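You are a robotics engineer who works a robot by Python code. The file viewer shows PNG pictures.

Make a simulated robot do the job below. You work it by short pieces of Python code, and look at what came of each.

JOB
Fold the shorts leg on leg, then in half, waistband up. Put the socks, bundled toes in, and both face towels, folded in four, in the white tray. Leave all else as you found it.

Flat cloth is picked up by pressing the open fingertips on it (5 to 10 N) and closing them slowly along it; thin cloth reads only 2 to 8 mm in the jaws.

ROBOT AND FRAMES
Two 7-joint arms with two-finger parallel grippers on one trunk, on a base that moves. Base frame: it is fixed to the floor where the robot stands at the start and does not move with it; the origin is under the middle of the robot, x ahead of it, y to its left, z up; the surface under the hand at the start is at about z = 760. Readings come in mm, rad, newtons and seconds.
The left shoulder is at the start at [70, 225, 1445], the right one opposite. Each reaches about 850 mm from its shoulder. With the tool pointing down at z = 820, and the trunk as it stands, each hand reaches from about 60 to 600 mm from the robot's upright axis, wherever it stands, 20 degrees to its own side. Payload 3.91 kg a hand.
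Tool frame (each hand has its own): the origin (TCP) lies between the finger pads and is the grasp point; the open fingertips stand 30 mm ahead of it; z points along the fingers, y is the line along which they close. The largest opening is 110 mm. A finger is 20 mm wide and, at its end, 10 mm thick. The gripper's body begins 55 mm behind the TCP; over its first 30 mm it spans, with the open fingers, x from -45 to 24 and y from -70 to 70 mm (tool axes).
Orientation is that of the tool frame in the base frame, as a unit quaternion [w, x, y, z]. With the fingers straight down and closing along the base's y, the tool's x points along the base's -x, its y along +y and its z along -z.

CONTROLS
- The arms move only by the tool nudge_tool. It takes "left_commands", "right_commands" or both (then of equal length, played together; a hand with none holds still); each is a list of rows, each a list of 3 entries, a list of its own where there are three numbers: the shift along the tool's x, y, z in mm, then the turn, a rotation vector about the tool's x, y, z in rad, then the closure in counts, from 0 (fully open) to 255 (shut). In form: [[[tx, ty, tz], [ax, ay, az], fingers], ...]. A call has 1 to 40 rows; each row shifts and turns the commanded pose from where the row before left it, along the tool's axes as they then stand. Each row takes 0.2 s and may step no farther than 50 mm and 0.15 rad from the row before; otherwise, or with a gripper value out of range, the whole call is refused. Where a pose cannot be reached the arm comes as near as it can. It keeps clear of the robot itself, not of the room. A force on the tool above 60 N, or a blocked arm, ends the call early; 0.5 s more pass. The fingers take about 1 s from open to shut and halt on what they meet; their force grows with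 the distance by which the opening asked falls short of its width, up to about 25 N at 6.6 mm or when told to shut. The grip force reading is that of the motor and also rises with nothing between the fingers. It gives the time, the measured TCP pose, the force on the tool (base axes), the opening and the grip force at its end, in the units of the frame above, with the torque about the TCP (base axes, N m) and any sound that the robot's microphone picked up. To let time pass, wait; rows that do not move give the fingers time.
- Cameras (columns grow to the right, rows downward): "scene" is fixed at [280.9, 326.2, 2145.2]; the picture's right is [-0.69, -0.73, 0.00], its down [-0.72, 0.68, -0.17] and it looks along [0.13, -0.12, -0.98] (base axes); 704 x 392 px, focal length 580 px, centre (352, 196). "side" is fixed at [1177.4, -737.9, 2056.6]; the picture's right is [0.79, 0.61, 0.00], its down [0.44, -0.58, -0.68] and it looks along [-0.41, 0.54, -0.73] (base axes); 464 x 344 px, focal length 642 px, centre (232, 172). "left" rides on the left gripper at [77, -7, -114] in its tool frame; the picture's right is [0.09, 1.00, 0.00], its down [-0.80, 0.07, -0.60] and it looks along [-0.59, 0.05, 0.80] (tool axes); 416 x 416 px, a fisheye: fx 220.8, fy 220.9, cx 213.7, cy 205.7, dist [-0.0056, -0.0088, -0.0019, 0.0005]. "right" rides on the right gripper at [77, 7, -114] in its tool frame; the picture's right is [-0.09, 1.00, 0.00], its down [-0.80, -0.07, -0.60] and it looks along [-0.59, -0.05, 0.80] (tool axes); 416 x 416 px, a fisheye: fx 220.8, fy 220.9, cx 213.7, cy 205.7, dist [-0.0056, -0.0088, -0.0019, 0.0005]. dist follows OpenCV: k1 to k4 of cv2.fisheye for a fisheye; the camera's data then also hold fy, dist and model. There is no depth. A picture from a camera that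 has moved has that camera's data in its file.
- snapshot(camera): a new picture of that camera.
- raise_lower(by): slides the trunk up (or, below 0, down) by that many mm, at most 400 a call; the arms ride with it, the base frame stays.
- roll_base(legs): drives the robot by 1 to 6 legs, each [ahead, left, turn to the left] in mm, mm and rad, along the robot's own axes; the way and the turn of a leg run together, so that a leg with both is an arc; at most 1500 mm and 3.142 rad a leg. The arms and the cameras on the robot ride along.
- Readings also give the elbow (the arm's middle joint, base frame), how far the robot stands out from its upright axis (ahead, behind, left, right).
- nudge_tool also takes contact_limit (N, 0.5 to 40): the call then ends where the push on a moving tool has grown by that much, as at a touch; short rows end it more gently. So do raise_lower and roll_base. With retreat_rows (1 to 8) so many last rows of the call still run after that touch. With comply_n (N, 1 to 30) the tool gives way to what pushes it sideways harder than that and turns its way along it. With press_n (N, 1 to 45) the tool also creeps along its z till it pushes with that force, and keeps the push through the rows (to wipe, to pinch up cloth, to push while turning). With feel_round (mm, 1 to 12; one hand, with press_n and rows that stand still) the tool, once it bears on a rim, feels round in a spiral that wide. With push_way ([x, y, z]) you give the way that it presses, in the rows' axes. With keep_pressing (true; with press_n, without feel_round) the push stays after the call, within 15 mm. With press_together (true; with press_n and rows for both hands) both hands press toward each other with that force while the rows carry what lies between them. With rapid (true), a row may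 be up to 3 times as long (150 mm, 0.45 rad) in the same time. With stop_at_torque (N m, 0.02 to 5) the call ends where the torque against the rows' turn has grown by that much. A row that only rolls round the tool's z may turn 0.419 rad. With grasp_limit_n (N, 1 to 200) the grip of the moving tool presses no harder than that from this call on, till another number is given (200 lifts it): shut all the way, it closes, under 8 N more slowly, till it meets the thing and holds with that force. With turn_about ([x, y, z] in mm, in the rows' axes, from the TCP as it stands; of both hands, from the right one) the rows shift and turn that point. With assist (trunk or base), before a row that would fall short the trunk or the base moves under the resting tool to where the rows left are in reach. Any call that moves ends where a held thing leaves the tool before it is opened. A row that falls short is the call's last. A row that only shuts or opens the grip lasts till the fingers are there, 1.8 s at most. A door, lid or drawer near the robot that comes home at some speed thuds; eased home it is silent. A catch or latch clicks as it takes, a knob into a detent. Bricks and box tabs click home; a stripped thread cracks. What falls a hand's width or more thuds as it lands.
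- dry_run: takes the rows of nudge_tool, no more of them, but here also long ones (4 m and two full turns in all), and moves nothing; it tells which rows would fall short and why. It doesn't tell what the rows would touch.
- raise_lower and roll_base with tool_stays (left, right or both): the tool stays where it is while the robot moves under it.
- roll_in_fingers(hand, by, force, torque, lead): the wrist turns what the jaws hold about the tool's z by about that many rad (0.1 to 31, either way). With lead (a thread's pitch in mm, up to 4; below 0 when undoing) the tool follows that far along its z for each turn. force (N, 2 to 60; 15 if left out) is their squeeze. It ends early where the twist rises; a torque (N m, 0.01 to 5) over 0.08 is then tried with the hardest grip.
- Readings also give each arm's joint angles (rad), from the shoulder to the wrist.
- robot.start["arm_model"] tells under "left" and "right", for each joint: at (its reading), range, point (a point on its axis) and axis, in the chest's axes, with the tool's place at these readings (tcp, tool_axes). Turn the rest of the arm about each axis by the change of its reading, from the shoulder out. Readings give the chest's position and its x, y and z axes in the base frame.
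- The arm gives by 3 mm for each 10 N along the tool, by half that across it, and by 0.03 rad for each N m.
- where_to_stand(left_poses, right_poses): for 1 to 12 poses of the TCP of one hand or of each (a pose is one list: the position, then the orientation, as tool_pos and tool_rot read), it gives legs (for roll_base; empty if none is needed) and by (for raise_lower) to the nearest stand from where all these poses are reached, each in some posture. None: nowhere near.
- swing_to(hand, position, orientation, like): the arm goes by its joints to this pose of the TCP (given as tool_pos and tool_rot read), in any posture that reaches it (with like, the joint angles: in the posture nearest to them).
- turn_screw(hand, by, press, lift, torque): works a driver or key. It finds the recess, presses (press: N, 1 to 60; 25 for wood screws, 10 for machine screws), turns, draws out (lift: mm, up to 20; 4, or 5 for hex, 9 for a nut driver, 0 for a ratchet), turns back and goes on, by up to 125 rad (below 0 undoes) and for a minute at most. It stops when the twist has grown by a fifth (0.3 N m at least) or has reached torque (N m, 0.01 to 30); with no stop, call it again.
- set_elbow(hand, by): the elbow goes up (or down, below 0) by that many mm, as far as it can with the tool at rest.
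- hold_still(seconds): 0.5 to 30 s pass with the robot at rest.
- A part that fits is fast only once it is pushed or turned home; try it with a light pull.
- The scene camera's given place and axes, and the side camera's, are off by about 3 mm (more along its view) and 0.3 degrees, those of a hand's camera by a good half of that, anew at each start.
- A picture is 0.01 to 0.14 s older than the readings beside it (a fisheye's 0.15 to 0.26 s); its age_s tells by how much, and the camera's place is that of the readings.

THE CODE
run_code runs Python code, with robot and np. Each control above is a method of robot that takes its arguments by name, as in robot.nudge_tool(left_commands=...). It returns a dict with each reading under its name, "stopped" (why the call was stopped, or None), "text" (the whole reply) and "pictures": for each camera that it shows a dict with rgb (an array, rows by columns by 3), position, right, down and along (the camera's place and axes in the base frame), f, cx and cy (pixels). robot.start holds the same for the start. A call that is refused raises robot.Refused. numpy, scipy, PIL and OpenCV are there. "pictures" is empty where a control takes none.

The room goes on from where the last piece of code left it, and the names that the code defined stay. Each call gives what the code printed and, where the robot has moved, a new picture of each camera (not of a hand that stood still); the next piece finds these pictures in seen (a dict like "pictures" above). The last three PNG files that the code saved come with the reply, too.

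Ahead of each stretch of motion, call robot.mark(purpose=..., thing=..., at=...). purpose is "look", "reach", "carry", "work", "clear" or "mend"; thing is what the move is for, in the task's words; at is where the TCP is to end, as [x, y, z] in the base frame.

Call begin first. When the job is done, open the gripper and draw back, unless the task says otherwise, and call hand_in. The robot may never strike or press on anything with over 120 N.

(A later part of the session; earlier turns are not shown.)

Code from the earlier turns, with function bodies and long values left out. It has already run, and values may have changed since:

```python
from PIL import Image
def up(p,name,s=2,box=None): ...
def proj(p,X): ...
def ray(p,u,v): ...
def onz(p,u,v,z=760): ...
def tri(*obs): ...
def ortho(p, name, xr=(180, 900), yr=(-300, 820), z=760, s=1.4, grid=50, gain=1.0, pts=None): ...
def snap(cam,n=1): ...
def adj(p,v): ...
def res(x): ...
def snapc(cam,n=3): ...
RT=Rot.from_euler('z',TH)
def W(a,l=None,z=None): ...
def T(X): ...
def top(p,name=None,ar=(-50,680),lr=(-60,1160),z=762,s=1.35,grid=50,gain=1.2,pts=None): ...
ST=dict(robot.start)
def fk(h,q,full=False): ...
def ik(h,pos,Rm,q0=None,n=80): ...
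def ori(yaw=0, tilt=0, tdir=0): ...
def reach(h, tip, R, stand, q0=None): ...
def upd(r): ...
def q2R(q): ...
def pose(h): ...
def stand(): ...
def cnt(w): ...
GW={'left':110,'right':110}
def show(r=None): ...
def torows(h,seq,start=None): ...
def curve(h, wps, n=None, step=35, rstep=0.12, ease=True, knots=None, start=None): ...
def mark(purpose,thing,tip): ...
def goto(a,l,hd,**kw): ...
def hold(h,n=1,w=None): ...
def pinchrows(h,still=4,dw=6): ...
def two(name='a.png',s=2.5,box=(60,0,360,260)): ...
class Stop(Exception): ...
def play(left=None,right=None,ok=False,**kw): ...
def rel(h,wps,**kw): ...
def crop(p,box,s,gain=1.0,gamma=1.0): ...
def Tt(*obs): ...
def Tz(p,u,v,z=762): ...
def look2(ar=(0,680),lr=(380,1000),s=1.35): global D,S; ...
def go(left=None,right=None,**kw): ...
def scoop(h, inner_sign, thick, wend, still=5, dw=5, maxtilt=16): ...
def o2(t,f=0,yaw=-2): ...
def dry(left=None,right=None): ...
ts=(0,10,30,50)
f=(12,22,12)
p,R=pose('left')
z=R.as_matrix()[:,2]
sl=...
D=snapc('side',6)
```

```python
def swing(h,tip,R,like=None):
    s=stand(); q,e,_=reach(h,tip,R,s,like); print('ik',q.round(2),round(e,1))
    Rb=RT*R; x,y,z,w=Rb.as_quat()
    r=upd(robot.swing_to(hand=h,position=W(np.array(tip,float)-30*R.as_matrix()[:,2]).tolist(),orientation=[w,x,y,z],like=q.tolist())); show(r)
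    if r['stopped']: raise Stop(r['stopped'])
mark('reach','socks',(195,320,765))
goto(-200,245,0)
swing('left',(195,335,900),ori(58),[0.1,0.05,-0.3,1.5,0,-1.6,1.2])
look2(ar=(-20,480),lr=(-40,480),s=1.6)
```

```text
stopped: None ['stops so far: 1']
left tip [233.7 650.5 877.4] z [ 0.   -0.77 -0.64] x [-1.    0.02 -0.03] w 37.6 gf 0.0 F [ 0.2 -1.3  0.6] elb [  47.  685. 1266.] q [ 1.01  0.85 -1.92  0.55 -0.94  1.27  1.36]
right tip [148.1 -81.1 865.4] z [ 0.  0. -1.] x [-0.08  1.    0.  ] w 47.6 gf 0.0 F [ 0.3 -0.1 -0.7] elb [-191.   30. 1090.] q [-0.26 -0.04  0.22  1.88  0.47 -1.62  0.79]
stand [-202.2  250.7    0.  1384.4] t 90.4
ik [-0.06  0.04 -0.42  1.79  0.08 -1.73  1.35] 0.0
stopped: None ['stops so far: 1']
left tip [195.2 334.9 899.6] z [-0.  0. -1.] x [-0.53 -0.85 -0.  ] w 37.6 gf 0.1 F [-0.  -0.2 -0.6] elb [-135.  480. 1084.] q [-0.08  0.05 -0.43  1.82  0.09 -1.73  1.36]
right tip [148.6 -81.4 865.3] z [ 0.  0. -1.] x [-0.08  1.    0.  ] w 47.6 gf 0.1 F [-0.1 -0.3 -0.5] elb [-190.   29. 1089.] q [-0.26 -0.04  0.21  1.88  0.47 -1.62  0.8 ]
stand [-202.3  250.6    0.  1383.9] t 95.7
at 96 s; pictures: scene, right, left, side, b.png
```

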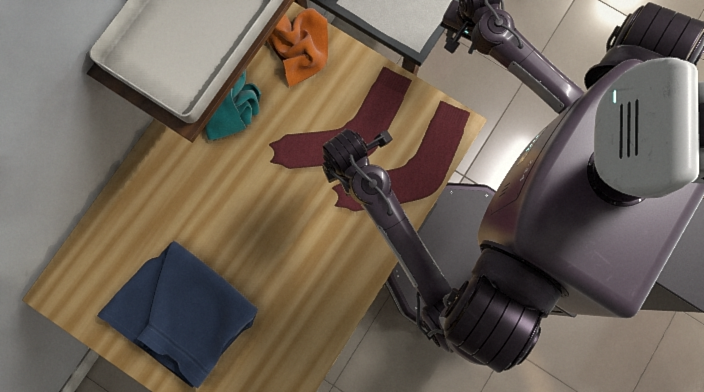

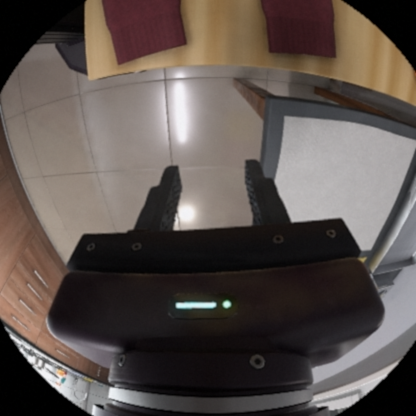

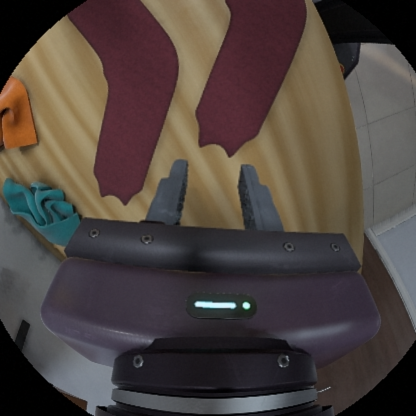

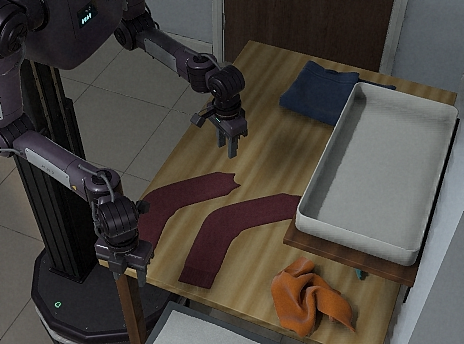

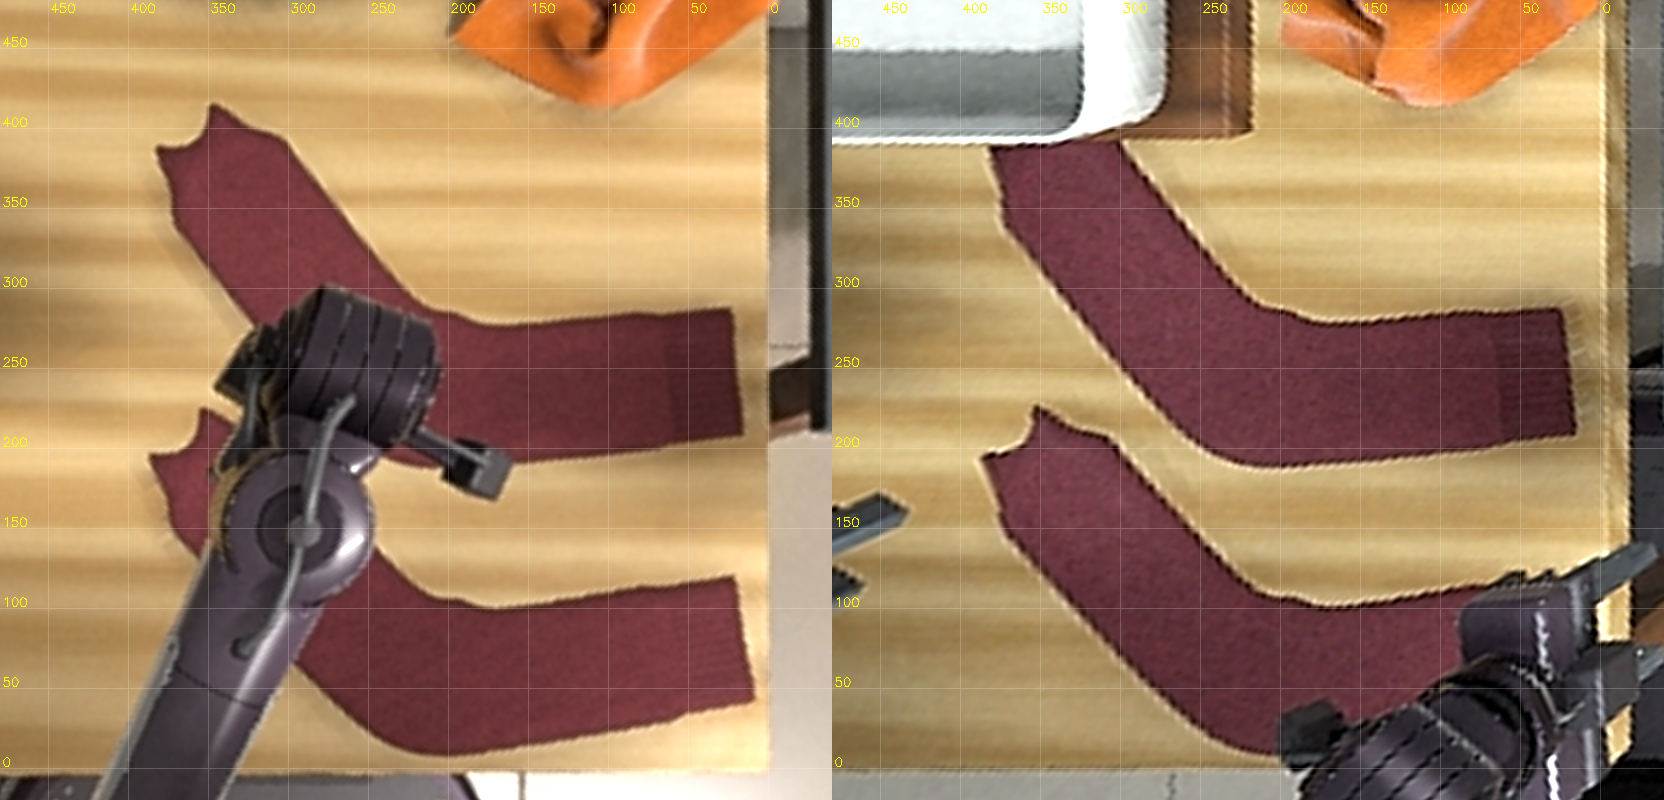

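```python
Lc=snapc('left',5);Rc=snapc('right',5)
a=top(Lc,None,ar=(80,440),lr=(180,420),s=2.8,grid=20,gain=1.5); b=top(Rc,None,ar=(0,360),lr=(-40,140),s=2.8,grid=20,gain=1.3)
Image.fromarray(np.hstack([a,b])).save('a.png')
Image.fromarray(np.hstack([crop(Lc,(0,60,110,270),5,1.4),crop(Lc,(170,40,290,170),8,1.8)[:1040].repeat(1,0)[np.r_[0:1040,[1039]*10]]])).save('b.png')
```

```text
at 96 s; pictures: a.png, b.png
```

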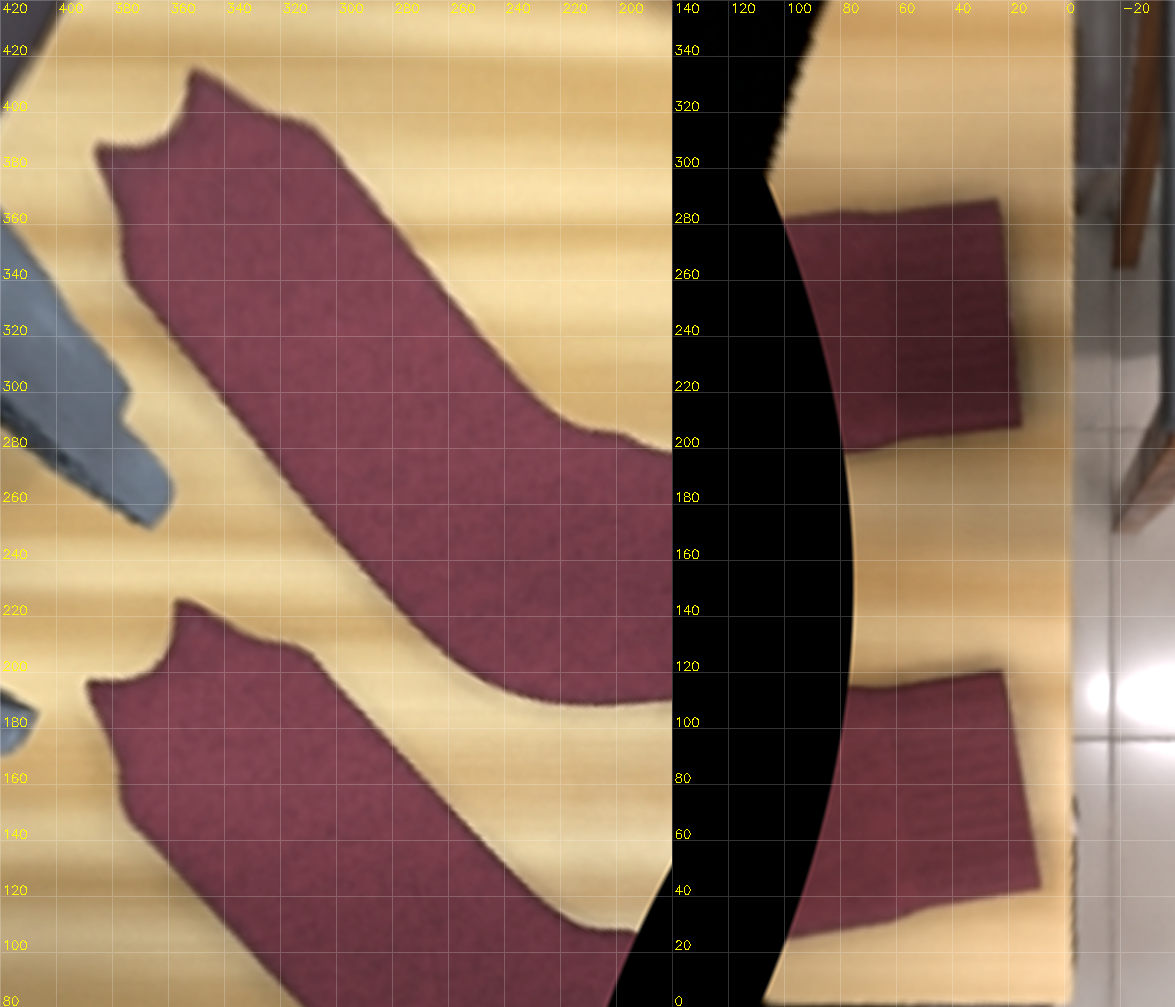

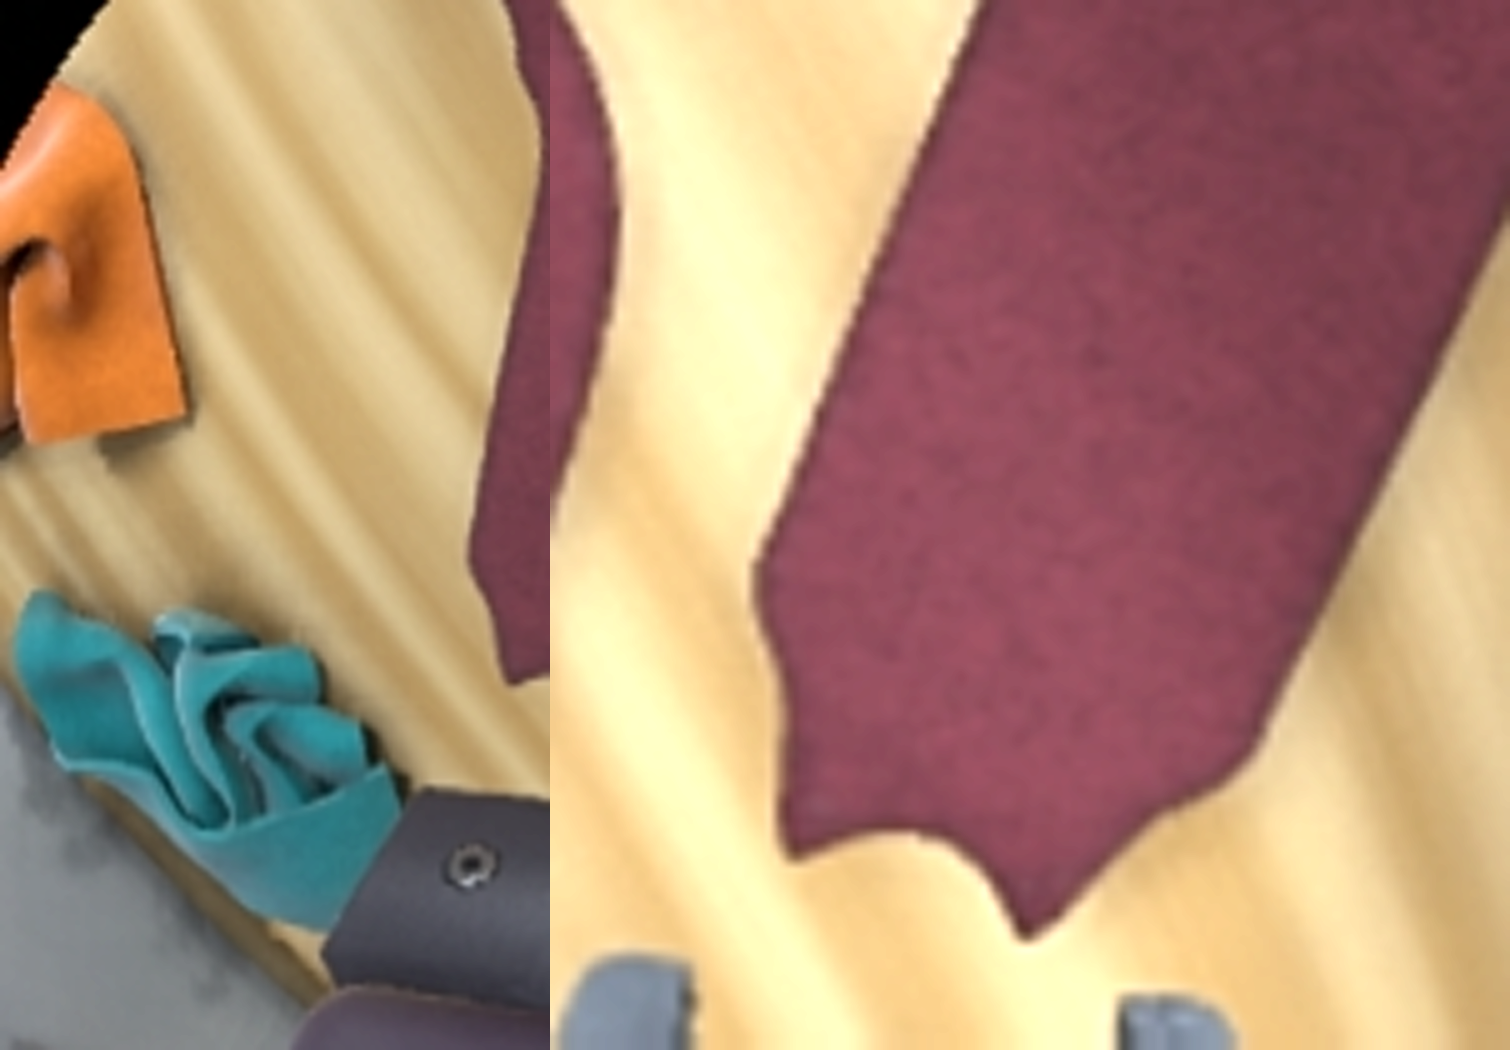

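```python
def edgepose(E,n,w,sign,out=5,tilt=5,z=767):
    # E edge point, n outward normal; sign>0: the tool's +y finger is the inner one
    n=np.array(n,float); n/=np.linalg.norm(n); y=-sign*n
    R=ori(np.degrees(np.arctan2(-y[0],y[1])),tilt,np.degrees(np.arctan2(-n[1],-n[0])))
    c=np.array(E,float)+n*(out-w/2); return np.array([c[0],c[1],z]),R
pL,RL=edgepose((209.5,320),(.93,-.36),36,1); pR,RR_=edgepose((118,45),(.99,.148),36,-1)
print(pL,pR)
sl=curve('left',[(pL+[0,0,90],RL,36)],n=7); sr=curve('right',[(pR+[0,0,90],RR_,36)],n=7)
go(sl,sr,quiet=True)
show(upd(robot.raise_lower(by=-90)))
two(box=(110,40,310,240),s=4)
```

```text
[197.3766 324.6929 767.    ] [105.1429  43.0779 767.    ]
DRY 7 every row is in reach
stopped: None ['stops so far: 1']
left tip [197.2 324.8 768.3] z [-0.08  0.03 -1.  ] x [-0.37 -0.93  0.  ] w 37.6 gf 0.1 F [-0.1  1.2  0.4] elb [-114.  470.  994.] q [-0.    0.02 -0.47  1.62  0.21 -1.7   1.46]
right tip [104.4  42.5 767.3] z [-0.09 -0.01 -1.  ] x [-0.15  0.99  0.  ] w 35.6 gf 0.1 F [ 1.1 -0.8  0.5] elb [-224.  -15. 1011.] q [-0.38  0.14 -0.26  1.96  0.58 -1.65  1.14]
stand [-202.2  250.6    0.  1294.2] t 99.2
at 99 s; pictures: scene, right, left, side, a.png
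```

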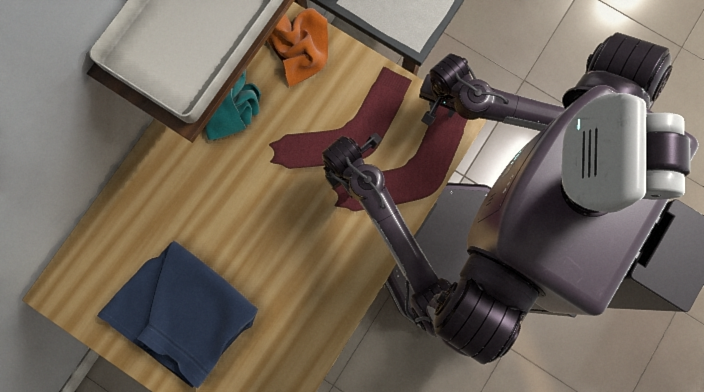

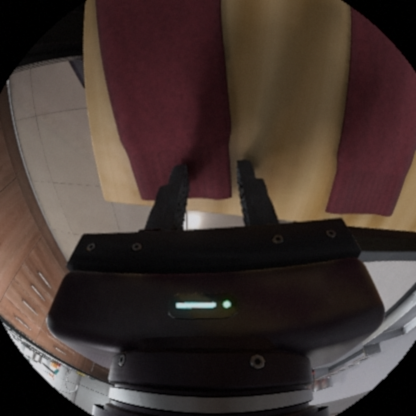

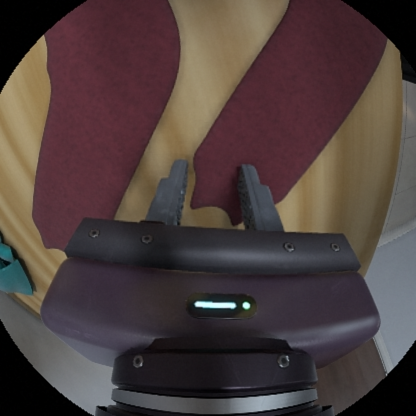

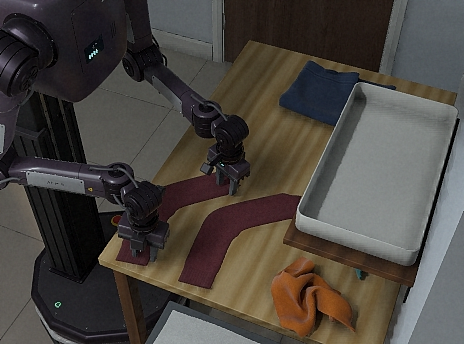

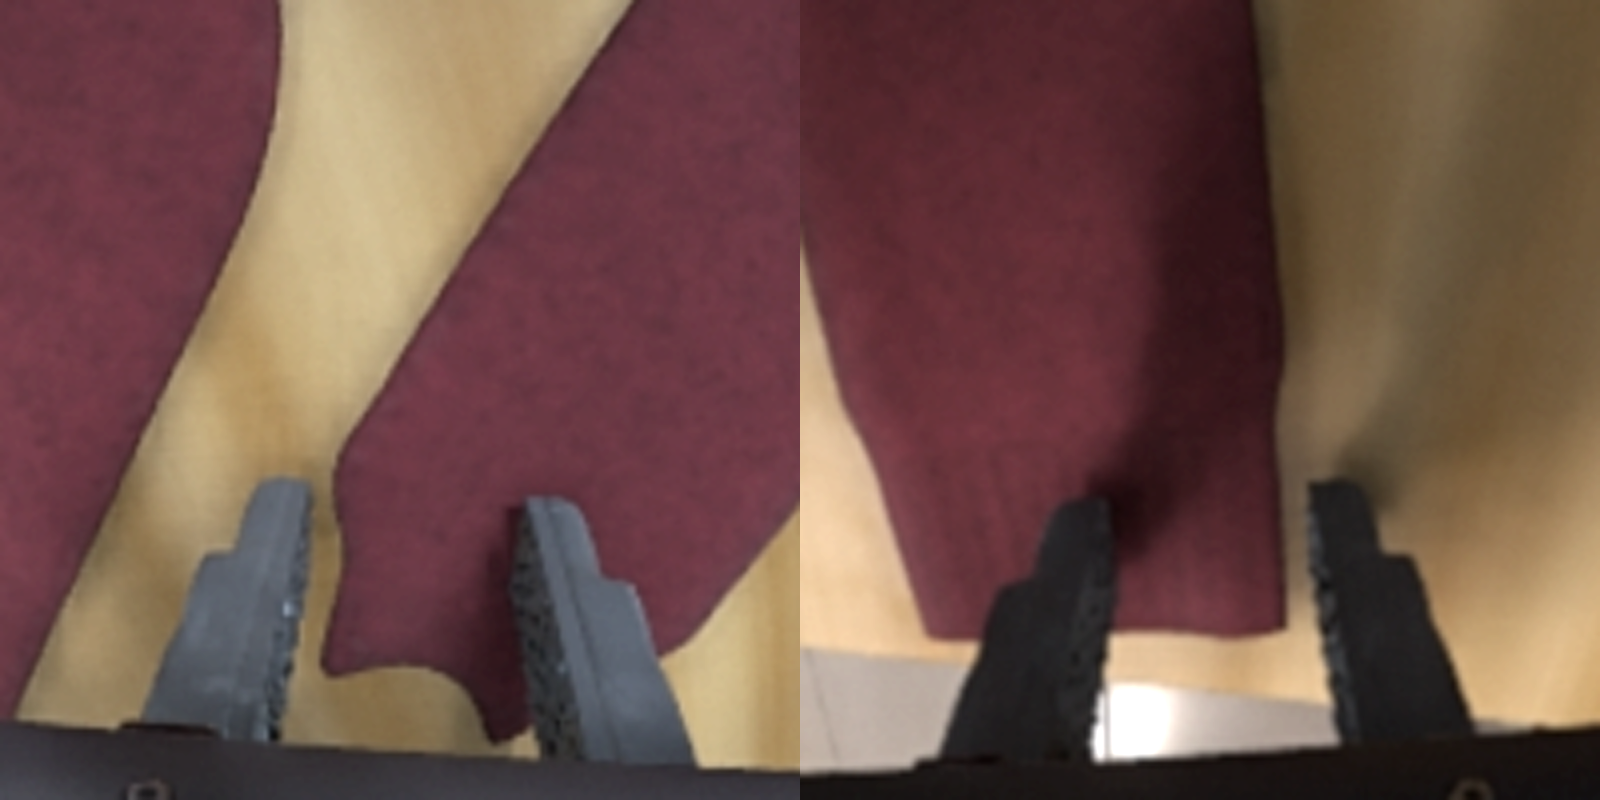

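```python
sl=scoop('left',1,3,6,still=3,dw=6,maxtilt=10); sr=scoop('right',-1,3,6,still=3,dw=6,maxtilt=10)
print(dry(sl,sr),len(sl),len(sr))
play(sl,sr,press_n=6); two(box=(110,40,310,240),s=4)
```

```text
every row is in reach 11 11
stopped: None ["left joints allow a turn about the tool's z of: [1.396, -2.269]", "right joints allow a turn about the tool's z of: [2.269, -1.047]", 'stops so far: 1']
left tip [182.4 330.7 762.4] z [-0.17  0.07 -0.98] x [-0.37 -0.93  0.  ] w 2.8 gf 11.8 F [-1.7 -0.3  6.9] elb [-107.  468.  995.] q [ 0.02  0.02 -0.48  1.58  0.21 -1.77  1.46]
right tip [ 88.7  40.8 762.1] z [-0.17 -0.02 -0.98] x [-0.15  0.99  0.  ] w 2.8 gf 10.7 F [0.3 1.1 5.1] elb [-216.  -23. 1010.] q [-0.36  0.17 -0.28  1.92  0.57 -1.73  1.17]
stand [-202.3  250.6    0.  1294.2] t 106.4
at 106 s; pictures: scene, right, left, side, a.png
```

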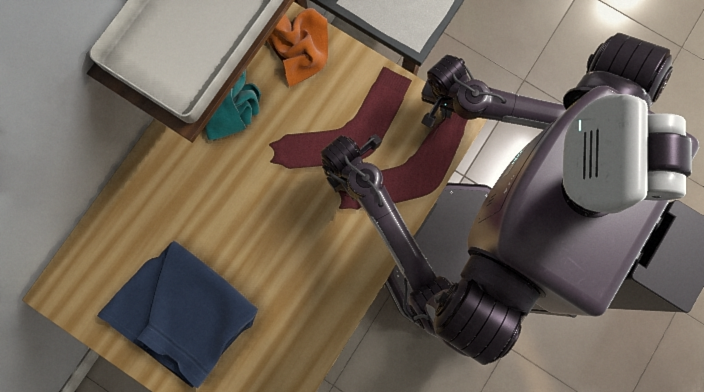

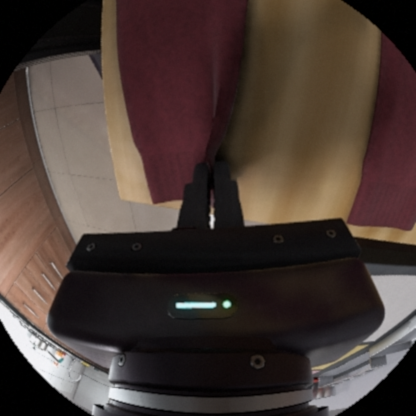

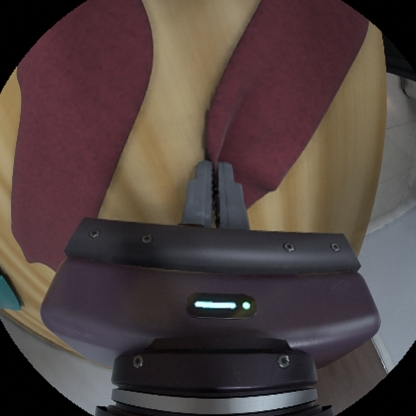

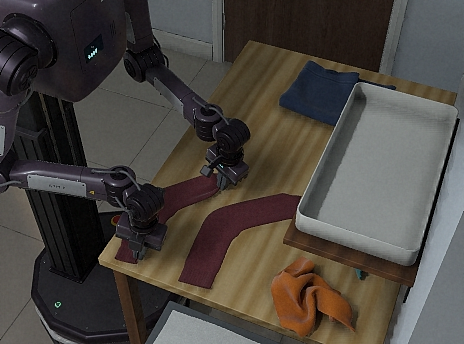

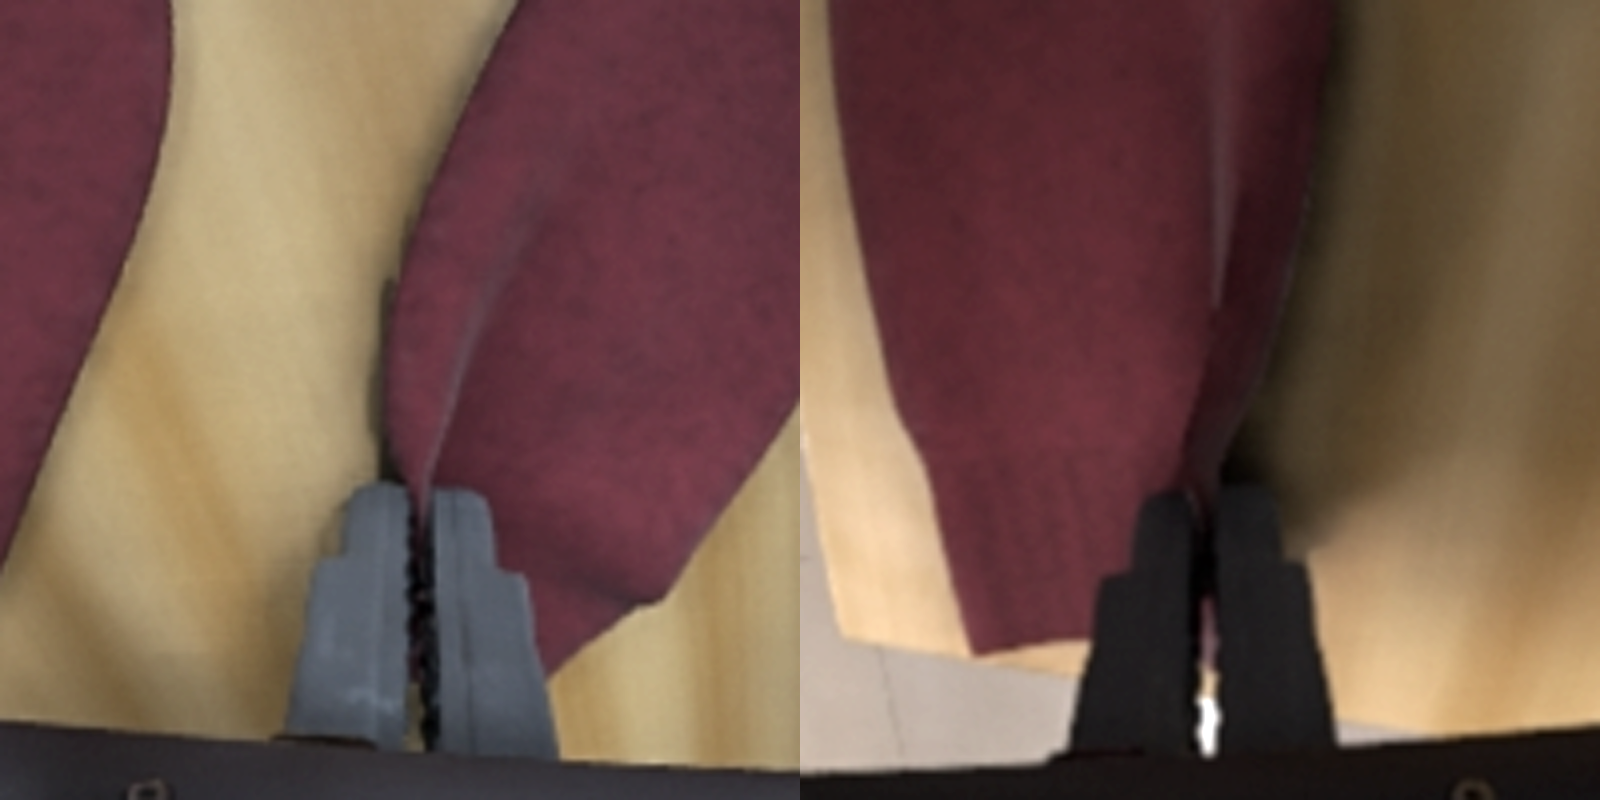

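```python
mark('carry','socks',(372,327,770))
pl,Rl=pose('left'); pr,Rr=pose('right'); tl=np.array([372,327,770.]); tr=np.array([258.4,45,770.])
RLe=ori(68.8-4,2,160); RRe=ori(-81.5-4,8,185)
def mid(a,b,f,z): q=a+(b-a)*f; q[2]=z; return q
sl=curve('left',[(mid(pl,tl,.06,800),ori(68,3,160),0),(mid(pl,tl,.35,845),ori(67),0),(mid(pl,tl,.75,825),ori(66),0),(tl,RLe,0)],n=16,knots=[0,.17,.42,.7,1])
sr=curve('right',[(mid(pr,tr,.06,800),ori(-82,3,185),0),(mid(pr,tr,.35,845),ori(-83),0),(mid(pr,tr,.75,825),ori(-84),0),(tr,RRe,0)],n=16,knots=[0,.17,.42,.7,1])
go(sl,sr); look2(ar=(-20,480),lr=(-40,480),s=1.6); two(box=(0,0,416,260),s=2)
```

```text
DRY 16 every row is in reach
stopped: None ["left joints allow a turn about the tool's z of: [6.283, -0.524]", "right joints allow a turn about the tool's z of: [2.443, -1.222]", 'stops so far: 1']
left tip [373.2 327.1 768.7] z [-0.03  0.01 -1.  ] x [-0.43 -0.9   0.  ] w 2.8 gf 11.0 F [-0.5  1.2 -0.1] elb [  33.  420. 1047.] q [ 0.52 -0.16 -0.26  0.94  0.14 -1.5   1.29]
right tip [259.   45.8 768.9] z [-0.14 -0.02 -0.99] x [-0.09  1.   -0.  ] w 2.8 gf 9.9 F [ 1.4 -1.4 -1.2] elb [ -66.   14. 1001.] q [ 0.15  0.04 -0.22  1.44  0.51 -1.74  1.18]
stand [-202.2  250.6    0.  1294.2] t 110.1
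at 110 s; pictures: scene, right, left, side, b.png, a.png
```

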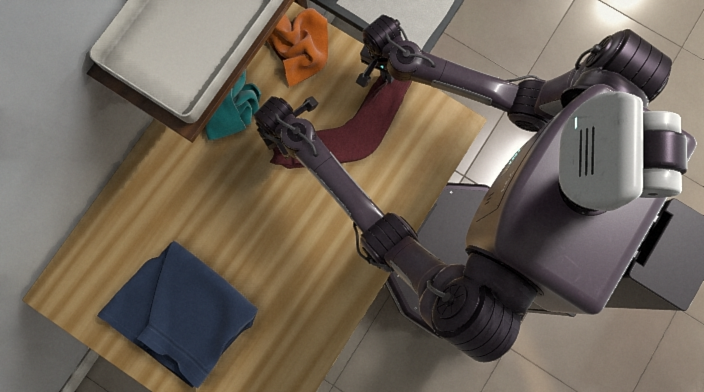

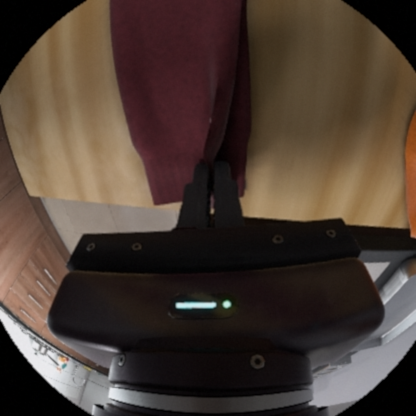

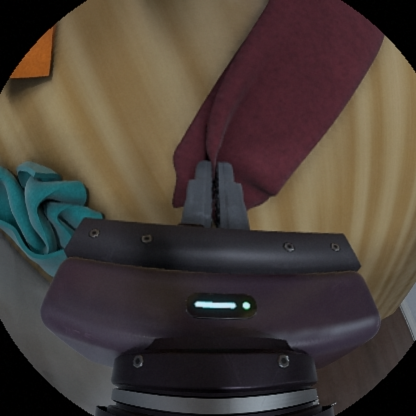

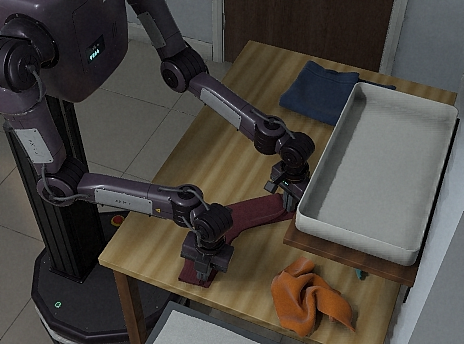

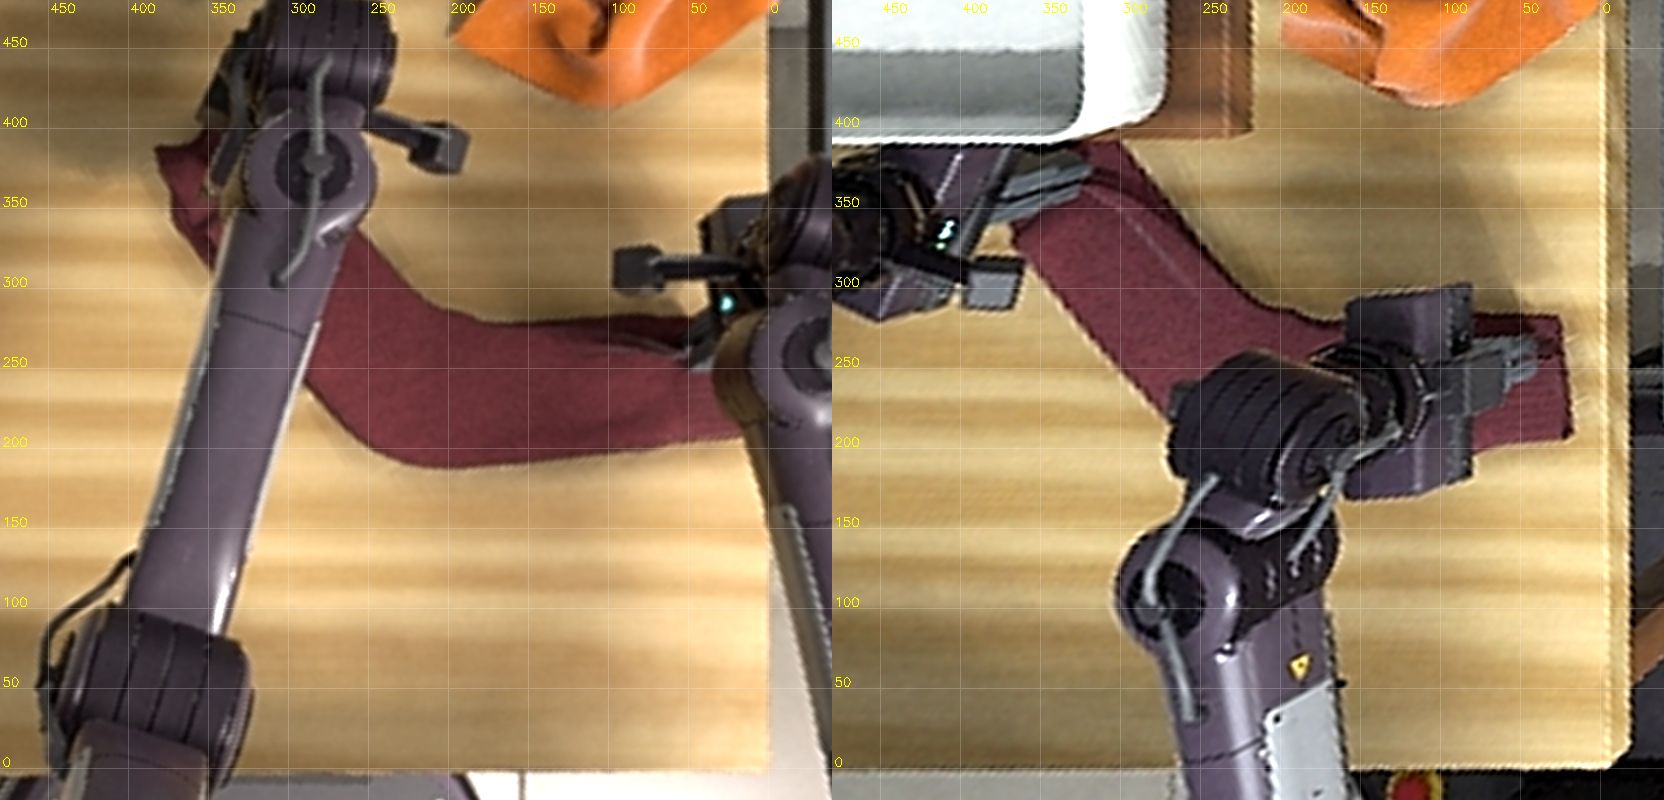

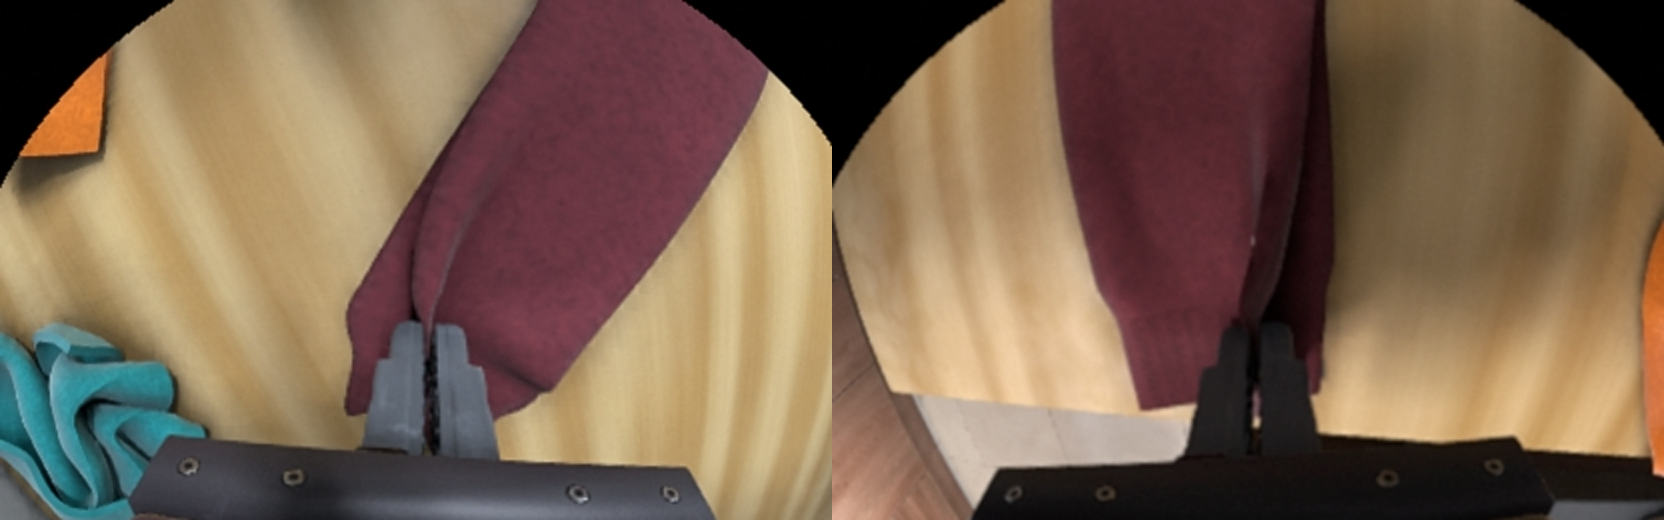

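```python
def letgo(h,sign,wopen=34,keep=True):
    # open with the inner finger kept in place
    p,R=pose(h); y=R.as_matrix()[:,1].copy(); y[2]=0; y/=np.linalg.norm(y); w0=ST[h+'_width']
    return [(p-sign*y*(w-w0)/2*keep+[0,0,dz],R,w) for w,dz in ((w0+(wopen-w0)*.45,0),(w0+(wopen-w0)*.8,0),(wopen,1),(wopen,4))]
def cont(h,seq,wps,**kw):
    g=GW[h]; GW[h]=seq[-1][2]; c=curve(h,wps,start=seq[-1][:2],**kw); GW[h]=g; return seq+c
mark('reach','socks',(380,348,765))
sl=cont('left',letgo('left',1),[((380,325,795),ori(62,3,0),34),((378,340,800),ori(10,6,0),38),((381,349,795),ori(-46,2,224),40)],n=20)
sr=cont('right',letgo('right',-1),[((272,46,800),ori(-85,3,0),34),((262,20,815),ori(-75,6,0),40)],n=8)
go(sl,sr); look2(ar=(-20,480),lr=(-40,480),s=1.6); two(box=(60,0,360,260),s=2.7)
Lc=snapc('left',3); top(Lc,'c.png',ar=(280,460),lr=(260,440),z=765,s=4,grid=20,gain=1.5)
```

```text
DRY 24 every row is in reach
stopped: None ["left joints allow a turn about the tool's z of: [4.887, -3.142]", "right joints allow a turn about the tool's z of: [2.793, -5.411]", 'stops so far: 1']
left tip [380.3 349.3 794.9] z [-0.02 -0.03 -1.  ] x [-0.7   0.72 -0.  ] w 39.8 gf 0.0 F [ 0.8 -0.2  0.1] elb [  58.  453. 1061.] q [ 0.61 -0.05 -0.12  0.89 -0.82 -1.5   0.16]
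right tip [262.2  19.2 814.5] z [ 0.1  -0.   -0.99] x [-0.25  0.97 -0.03] w 39.8 gf 0.1 F [ 1.8  0.2 -2.9] elb [-116.   11.  995.] q [-0.02  0.04 -0.11  1.76  0.45 -1.64  0.98]
stand [-202.3  250.6    0.  1295.2] t 115.3
at 115 s; pictures: scene, right, left, side, b.png, a.png, c.png
```

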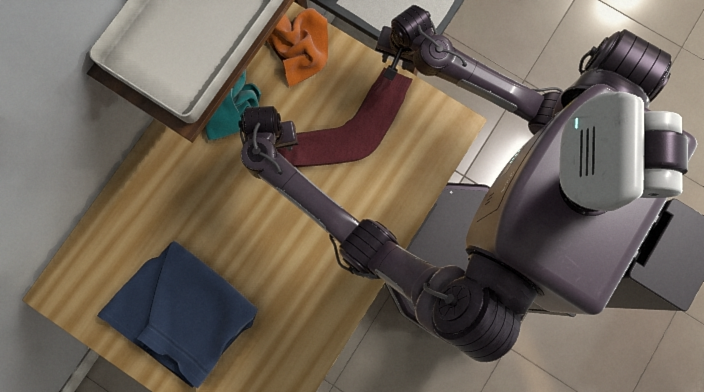

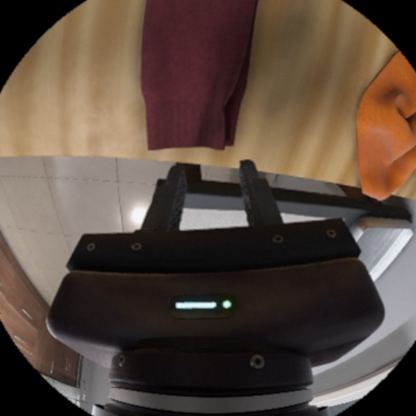

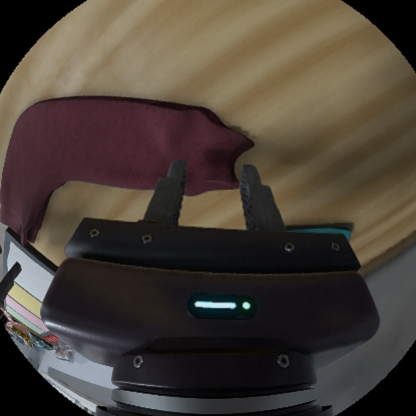

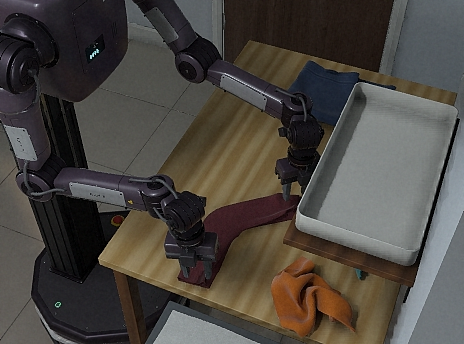

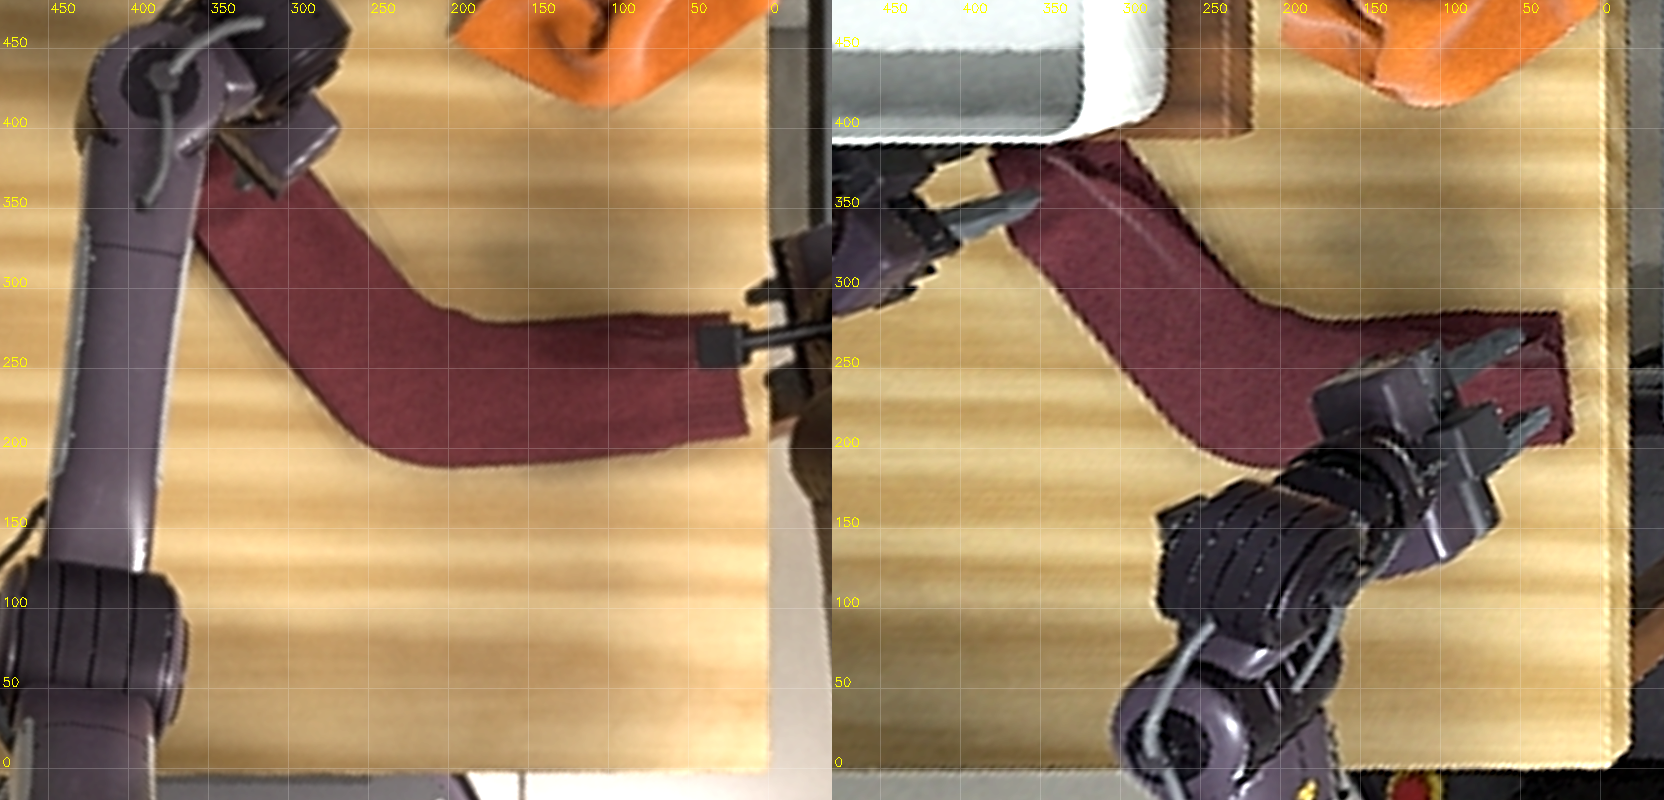

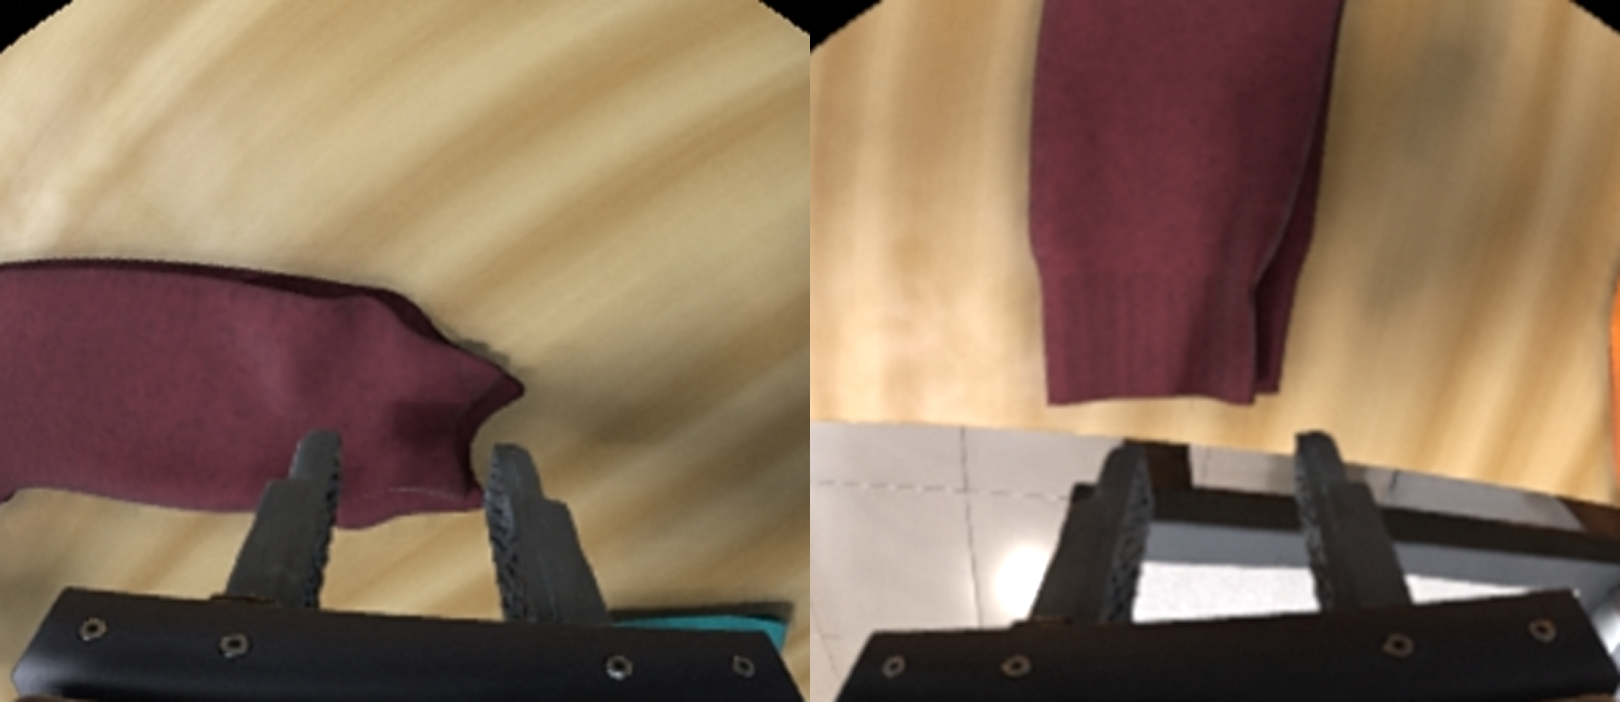

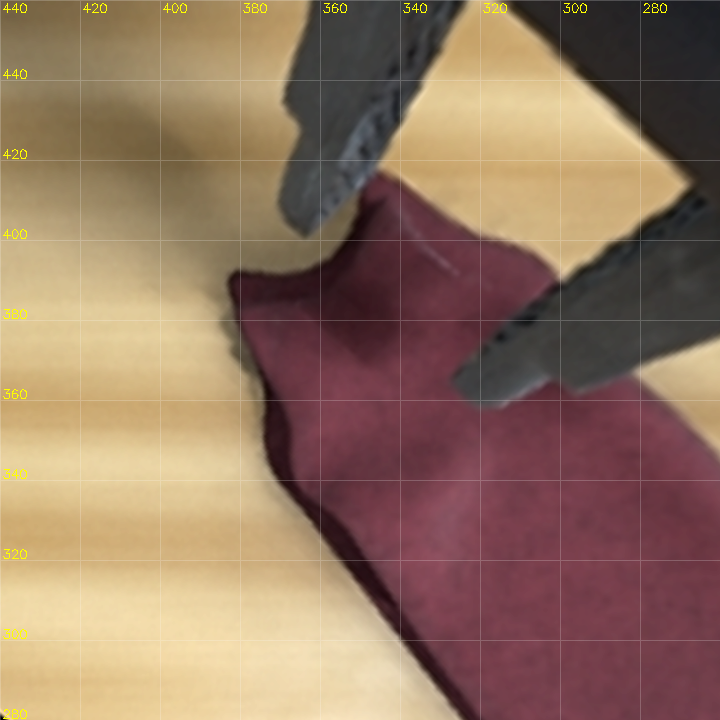

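```python
pL,RL=edgepose((395,358),(.76,.65),44,-1,out=9,tilt=6,z=770)
go(curve('left',[(pL+[0,0,12],RL,44),(pL,RL,44)],n=4),quiet=True)
two('b.png',box=(110,40,310,240),s=4)
sl=scoop('left',-1,5,8,still=3,dw=6,maxtilt=12); print(dry(sl))
play(sl,press_n=6); two(box=(110,40,310,240),s=4)
```

```text
DRY 4 every row is in reach
every row is in reach
stopped: None ["left joints allow a turn about the tool's z of: [3.142, -2.618]", 'stops so far: 1']
left tip [370.1 336.6 763.4] z [-0.16 -0.13 -0.98] x [-0.65  0.76  0.  ] w 5.2 gf 24.5 F [-0.7 -0.3  5.2] elb [  87.  449. 1089.] q [ 0.74 -0.07 -0.04  0.56 -0.79 -1.4  -0.01]
right tip [261.9  19.2 814.7] z [ 0.1  -0.   -0.99] x [-0.25  0.97 -0.03] w 39.8 gf 0.1 F [ 1.7  0.1 -3.1] elb [-116.   11.  995.] q [-0.02  0.04 -0.11  1.76  0.45 -1.64  0.98]
stand [-202.3  250.6    0.  1295.2] t 121.1
at 121 s; pictures: scene, left, side, b.png, a.png
```

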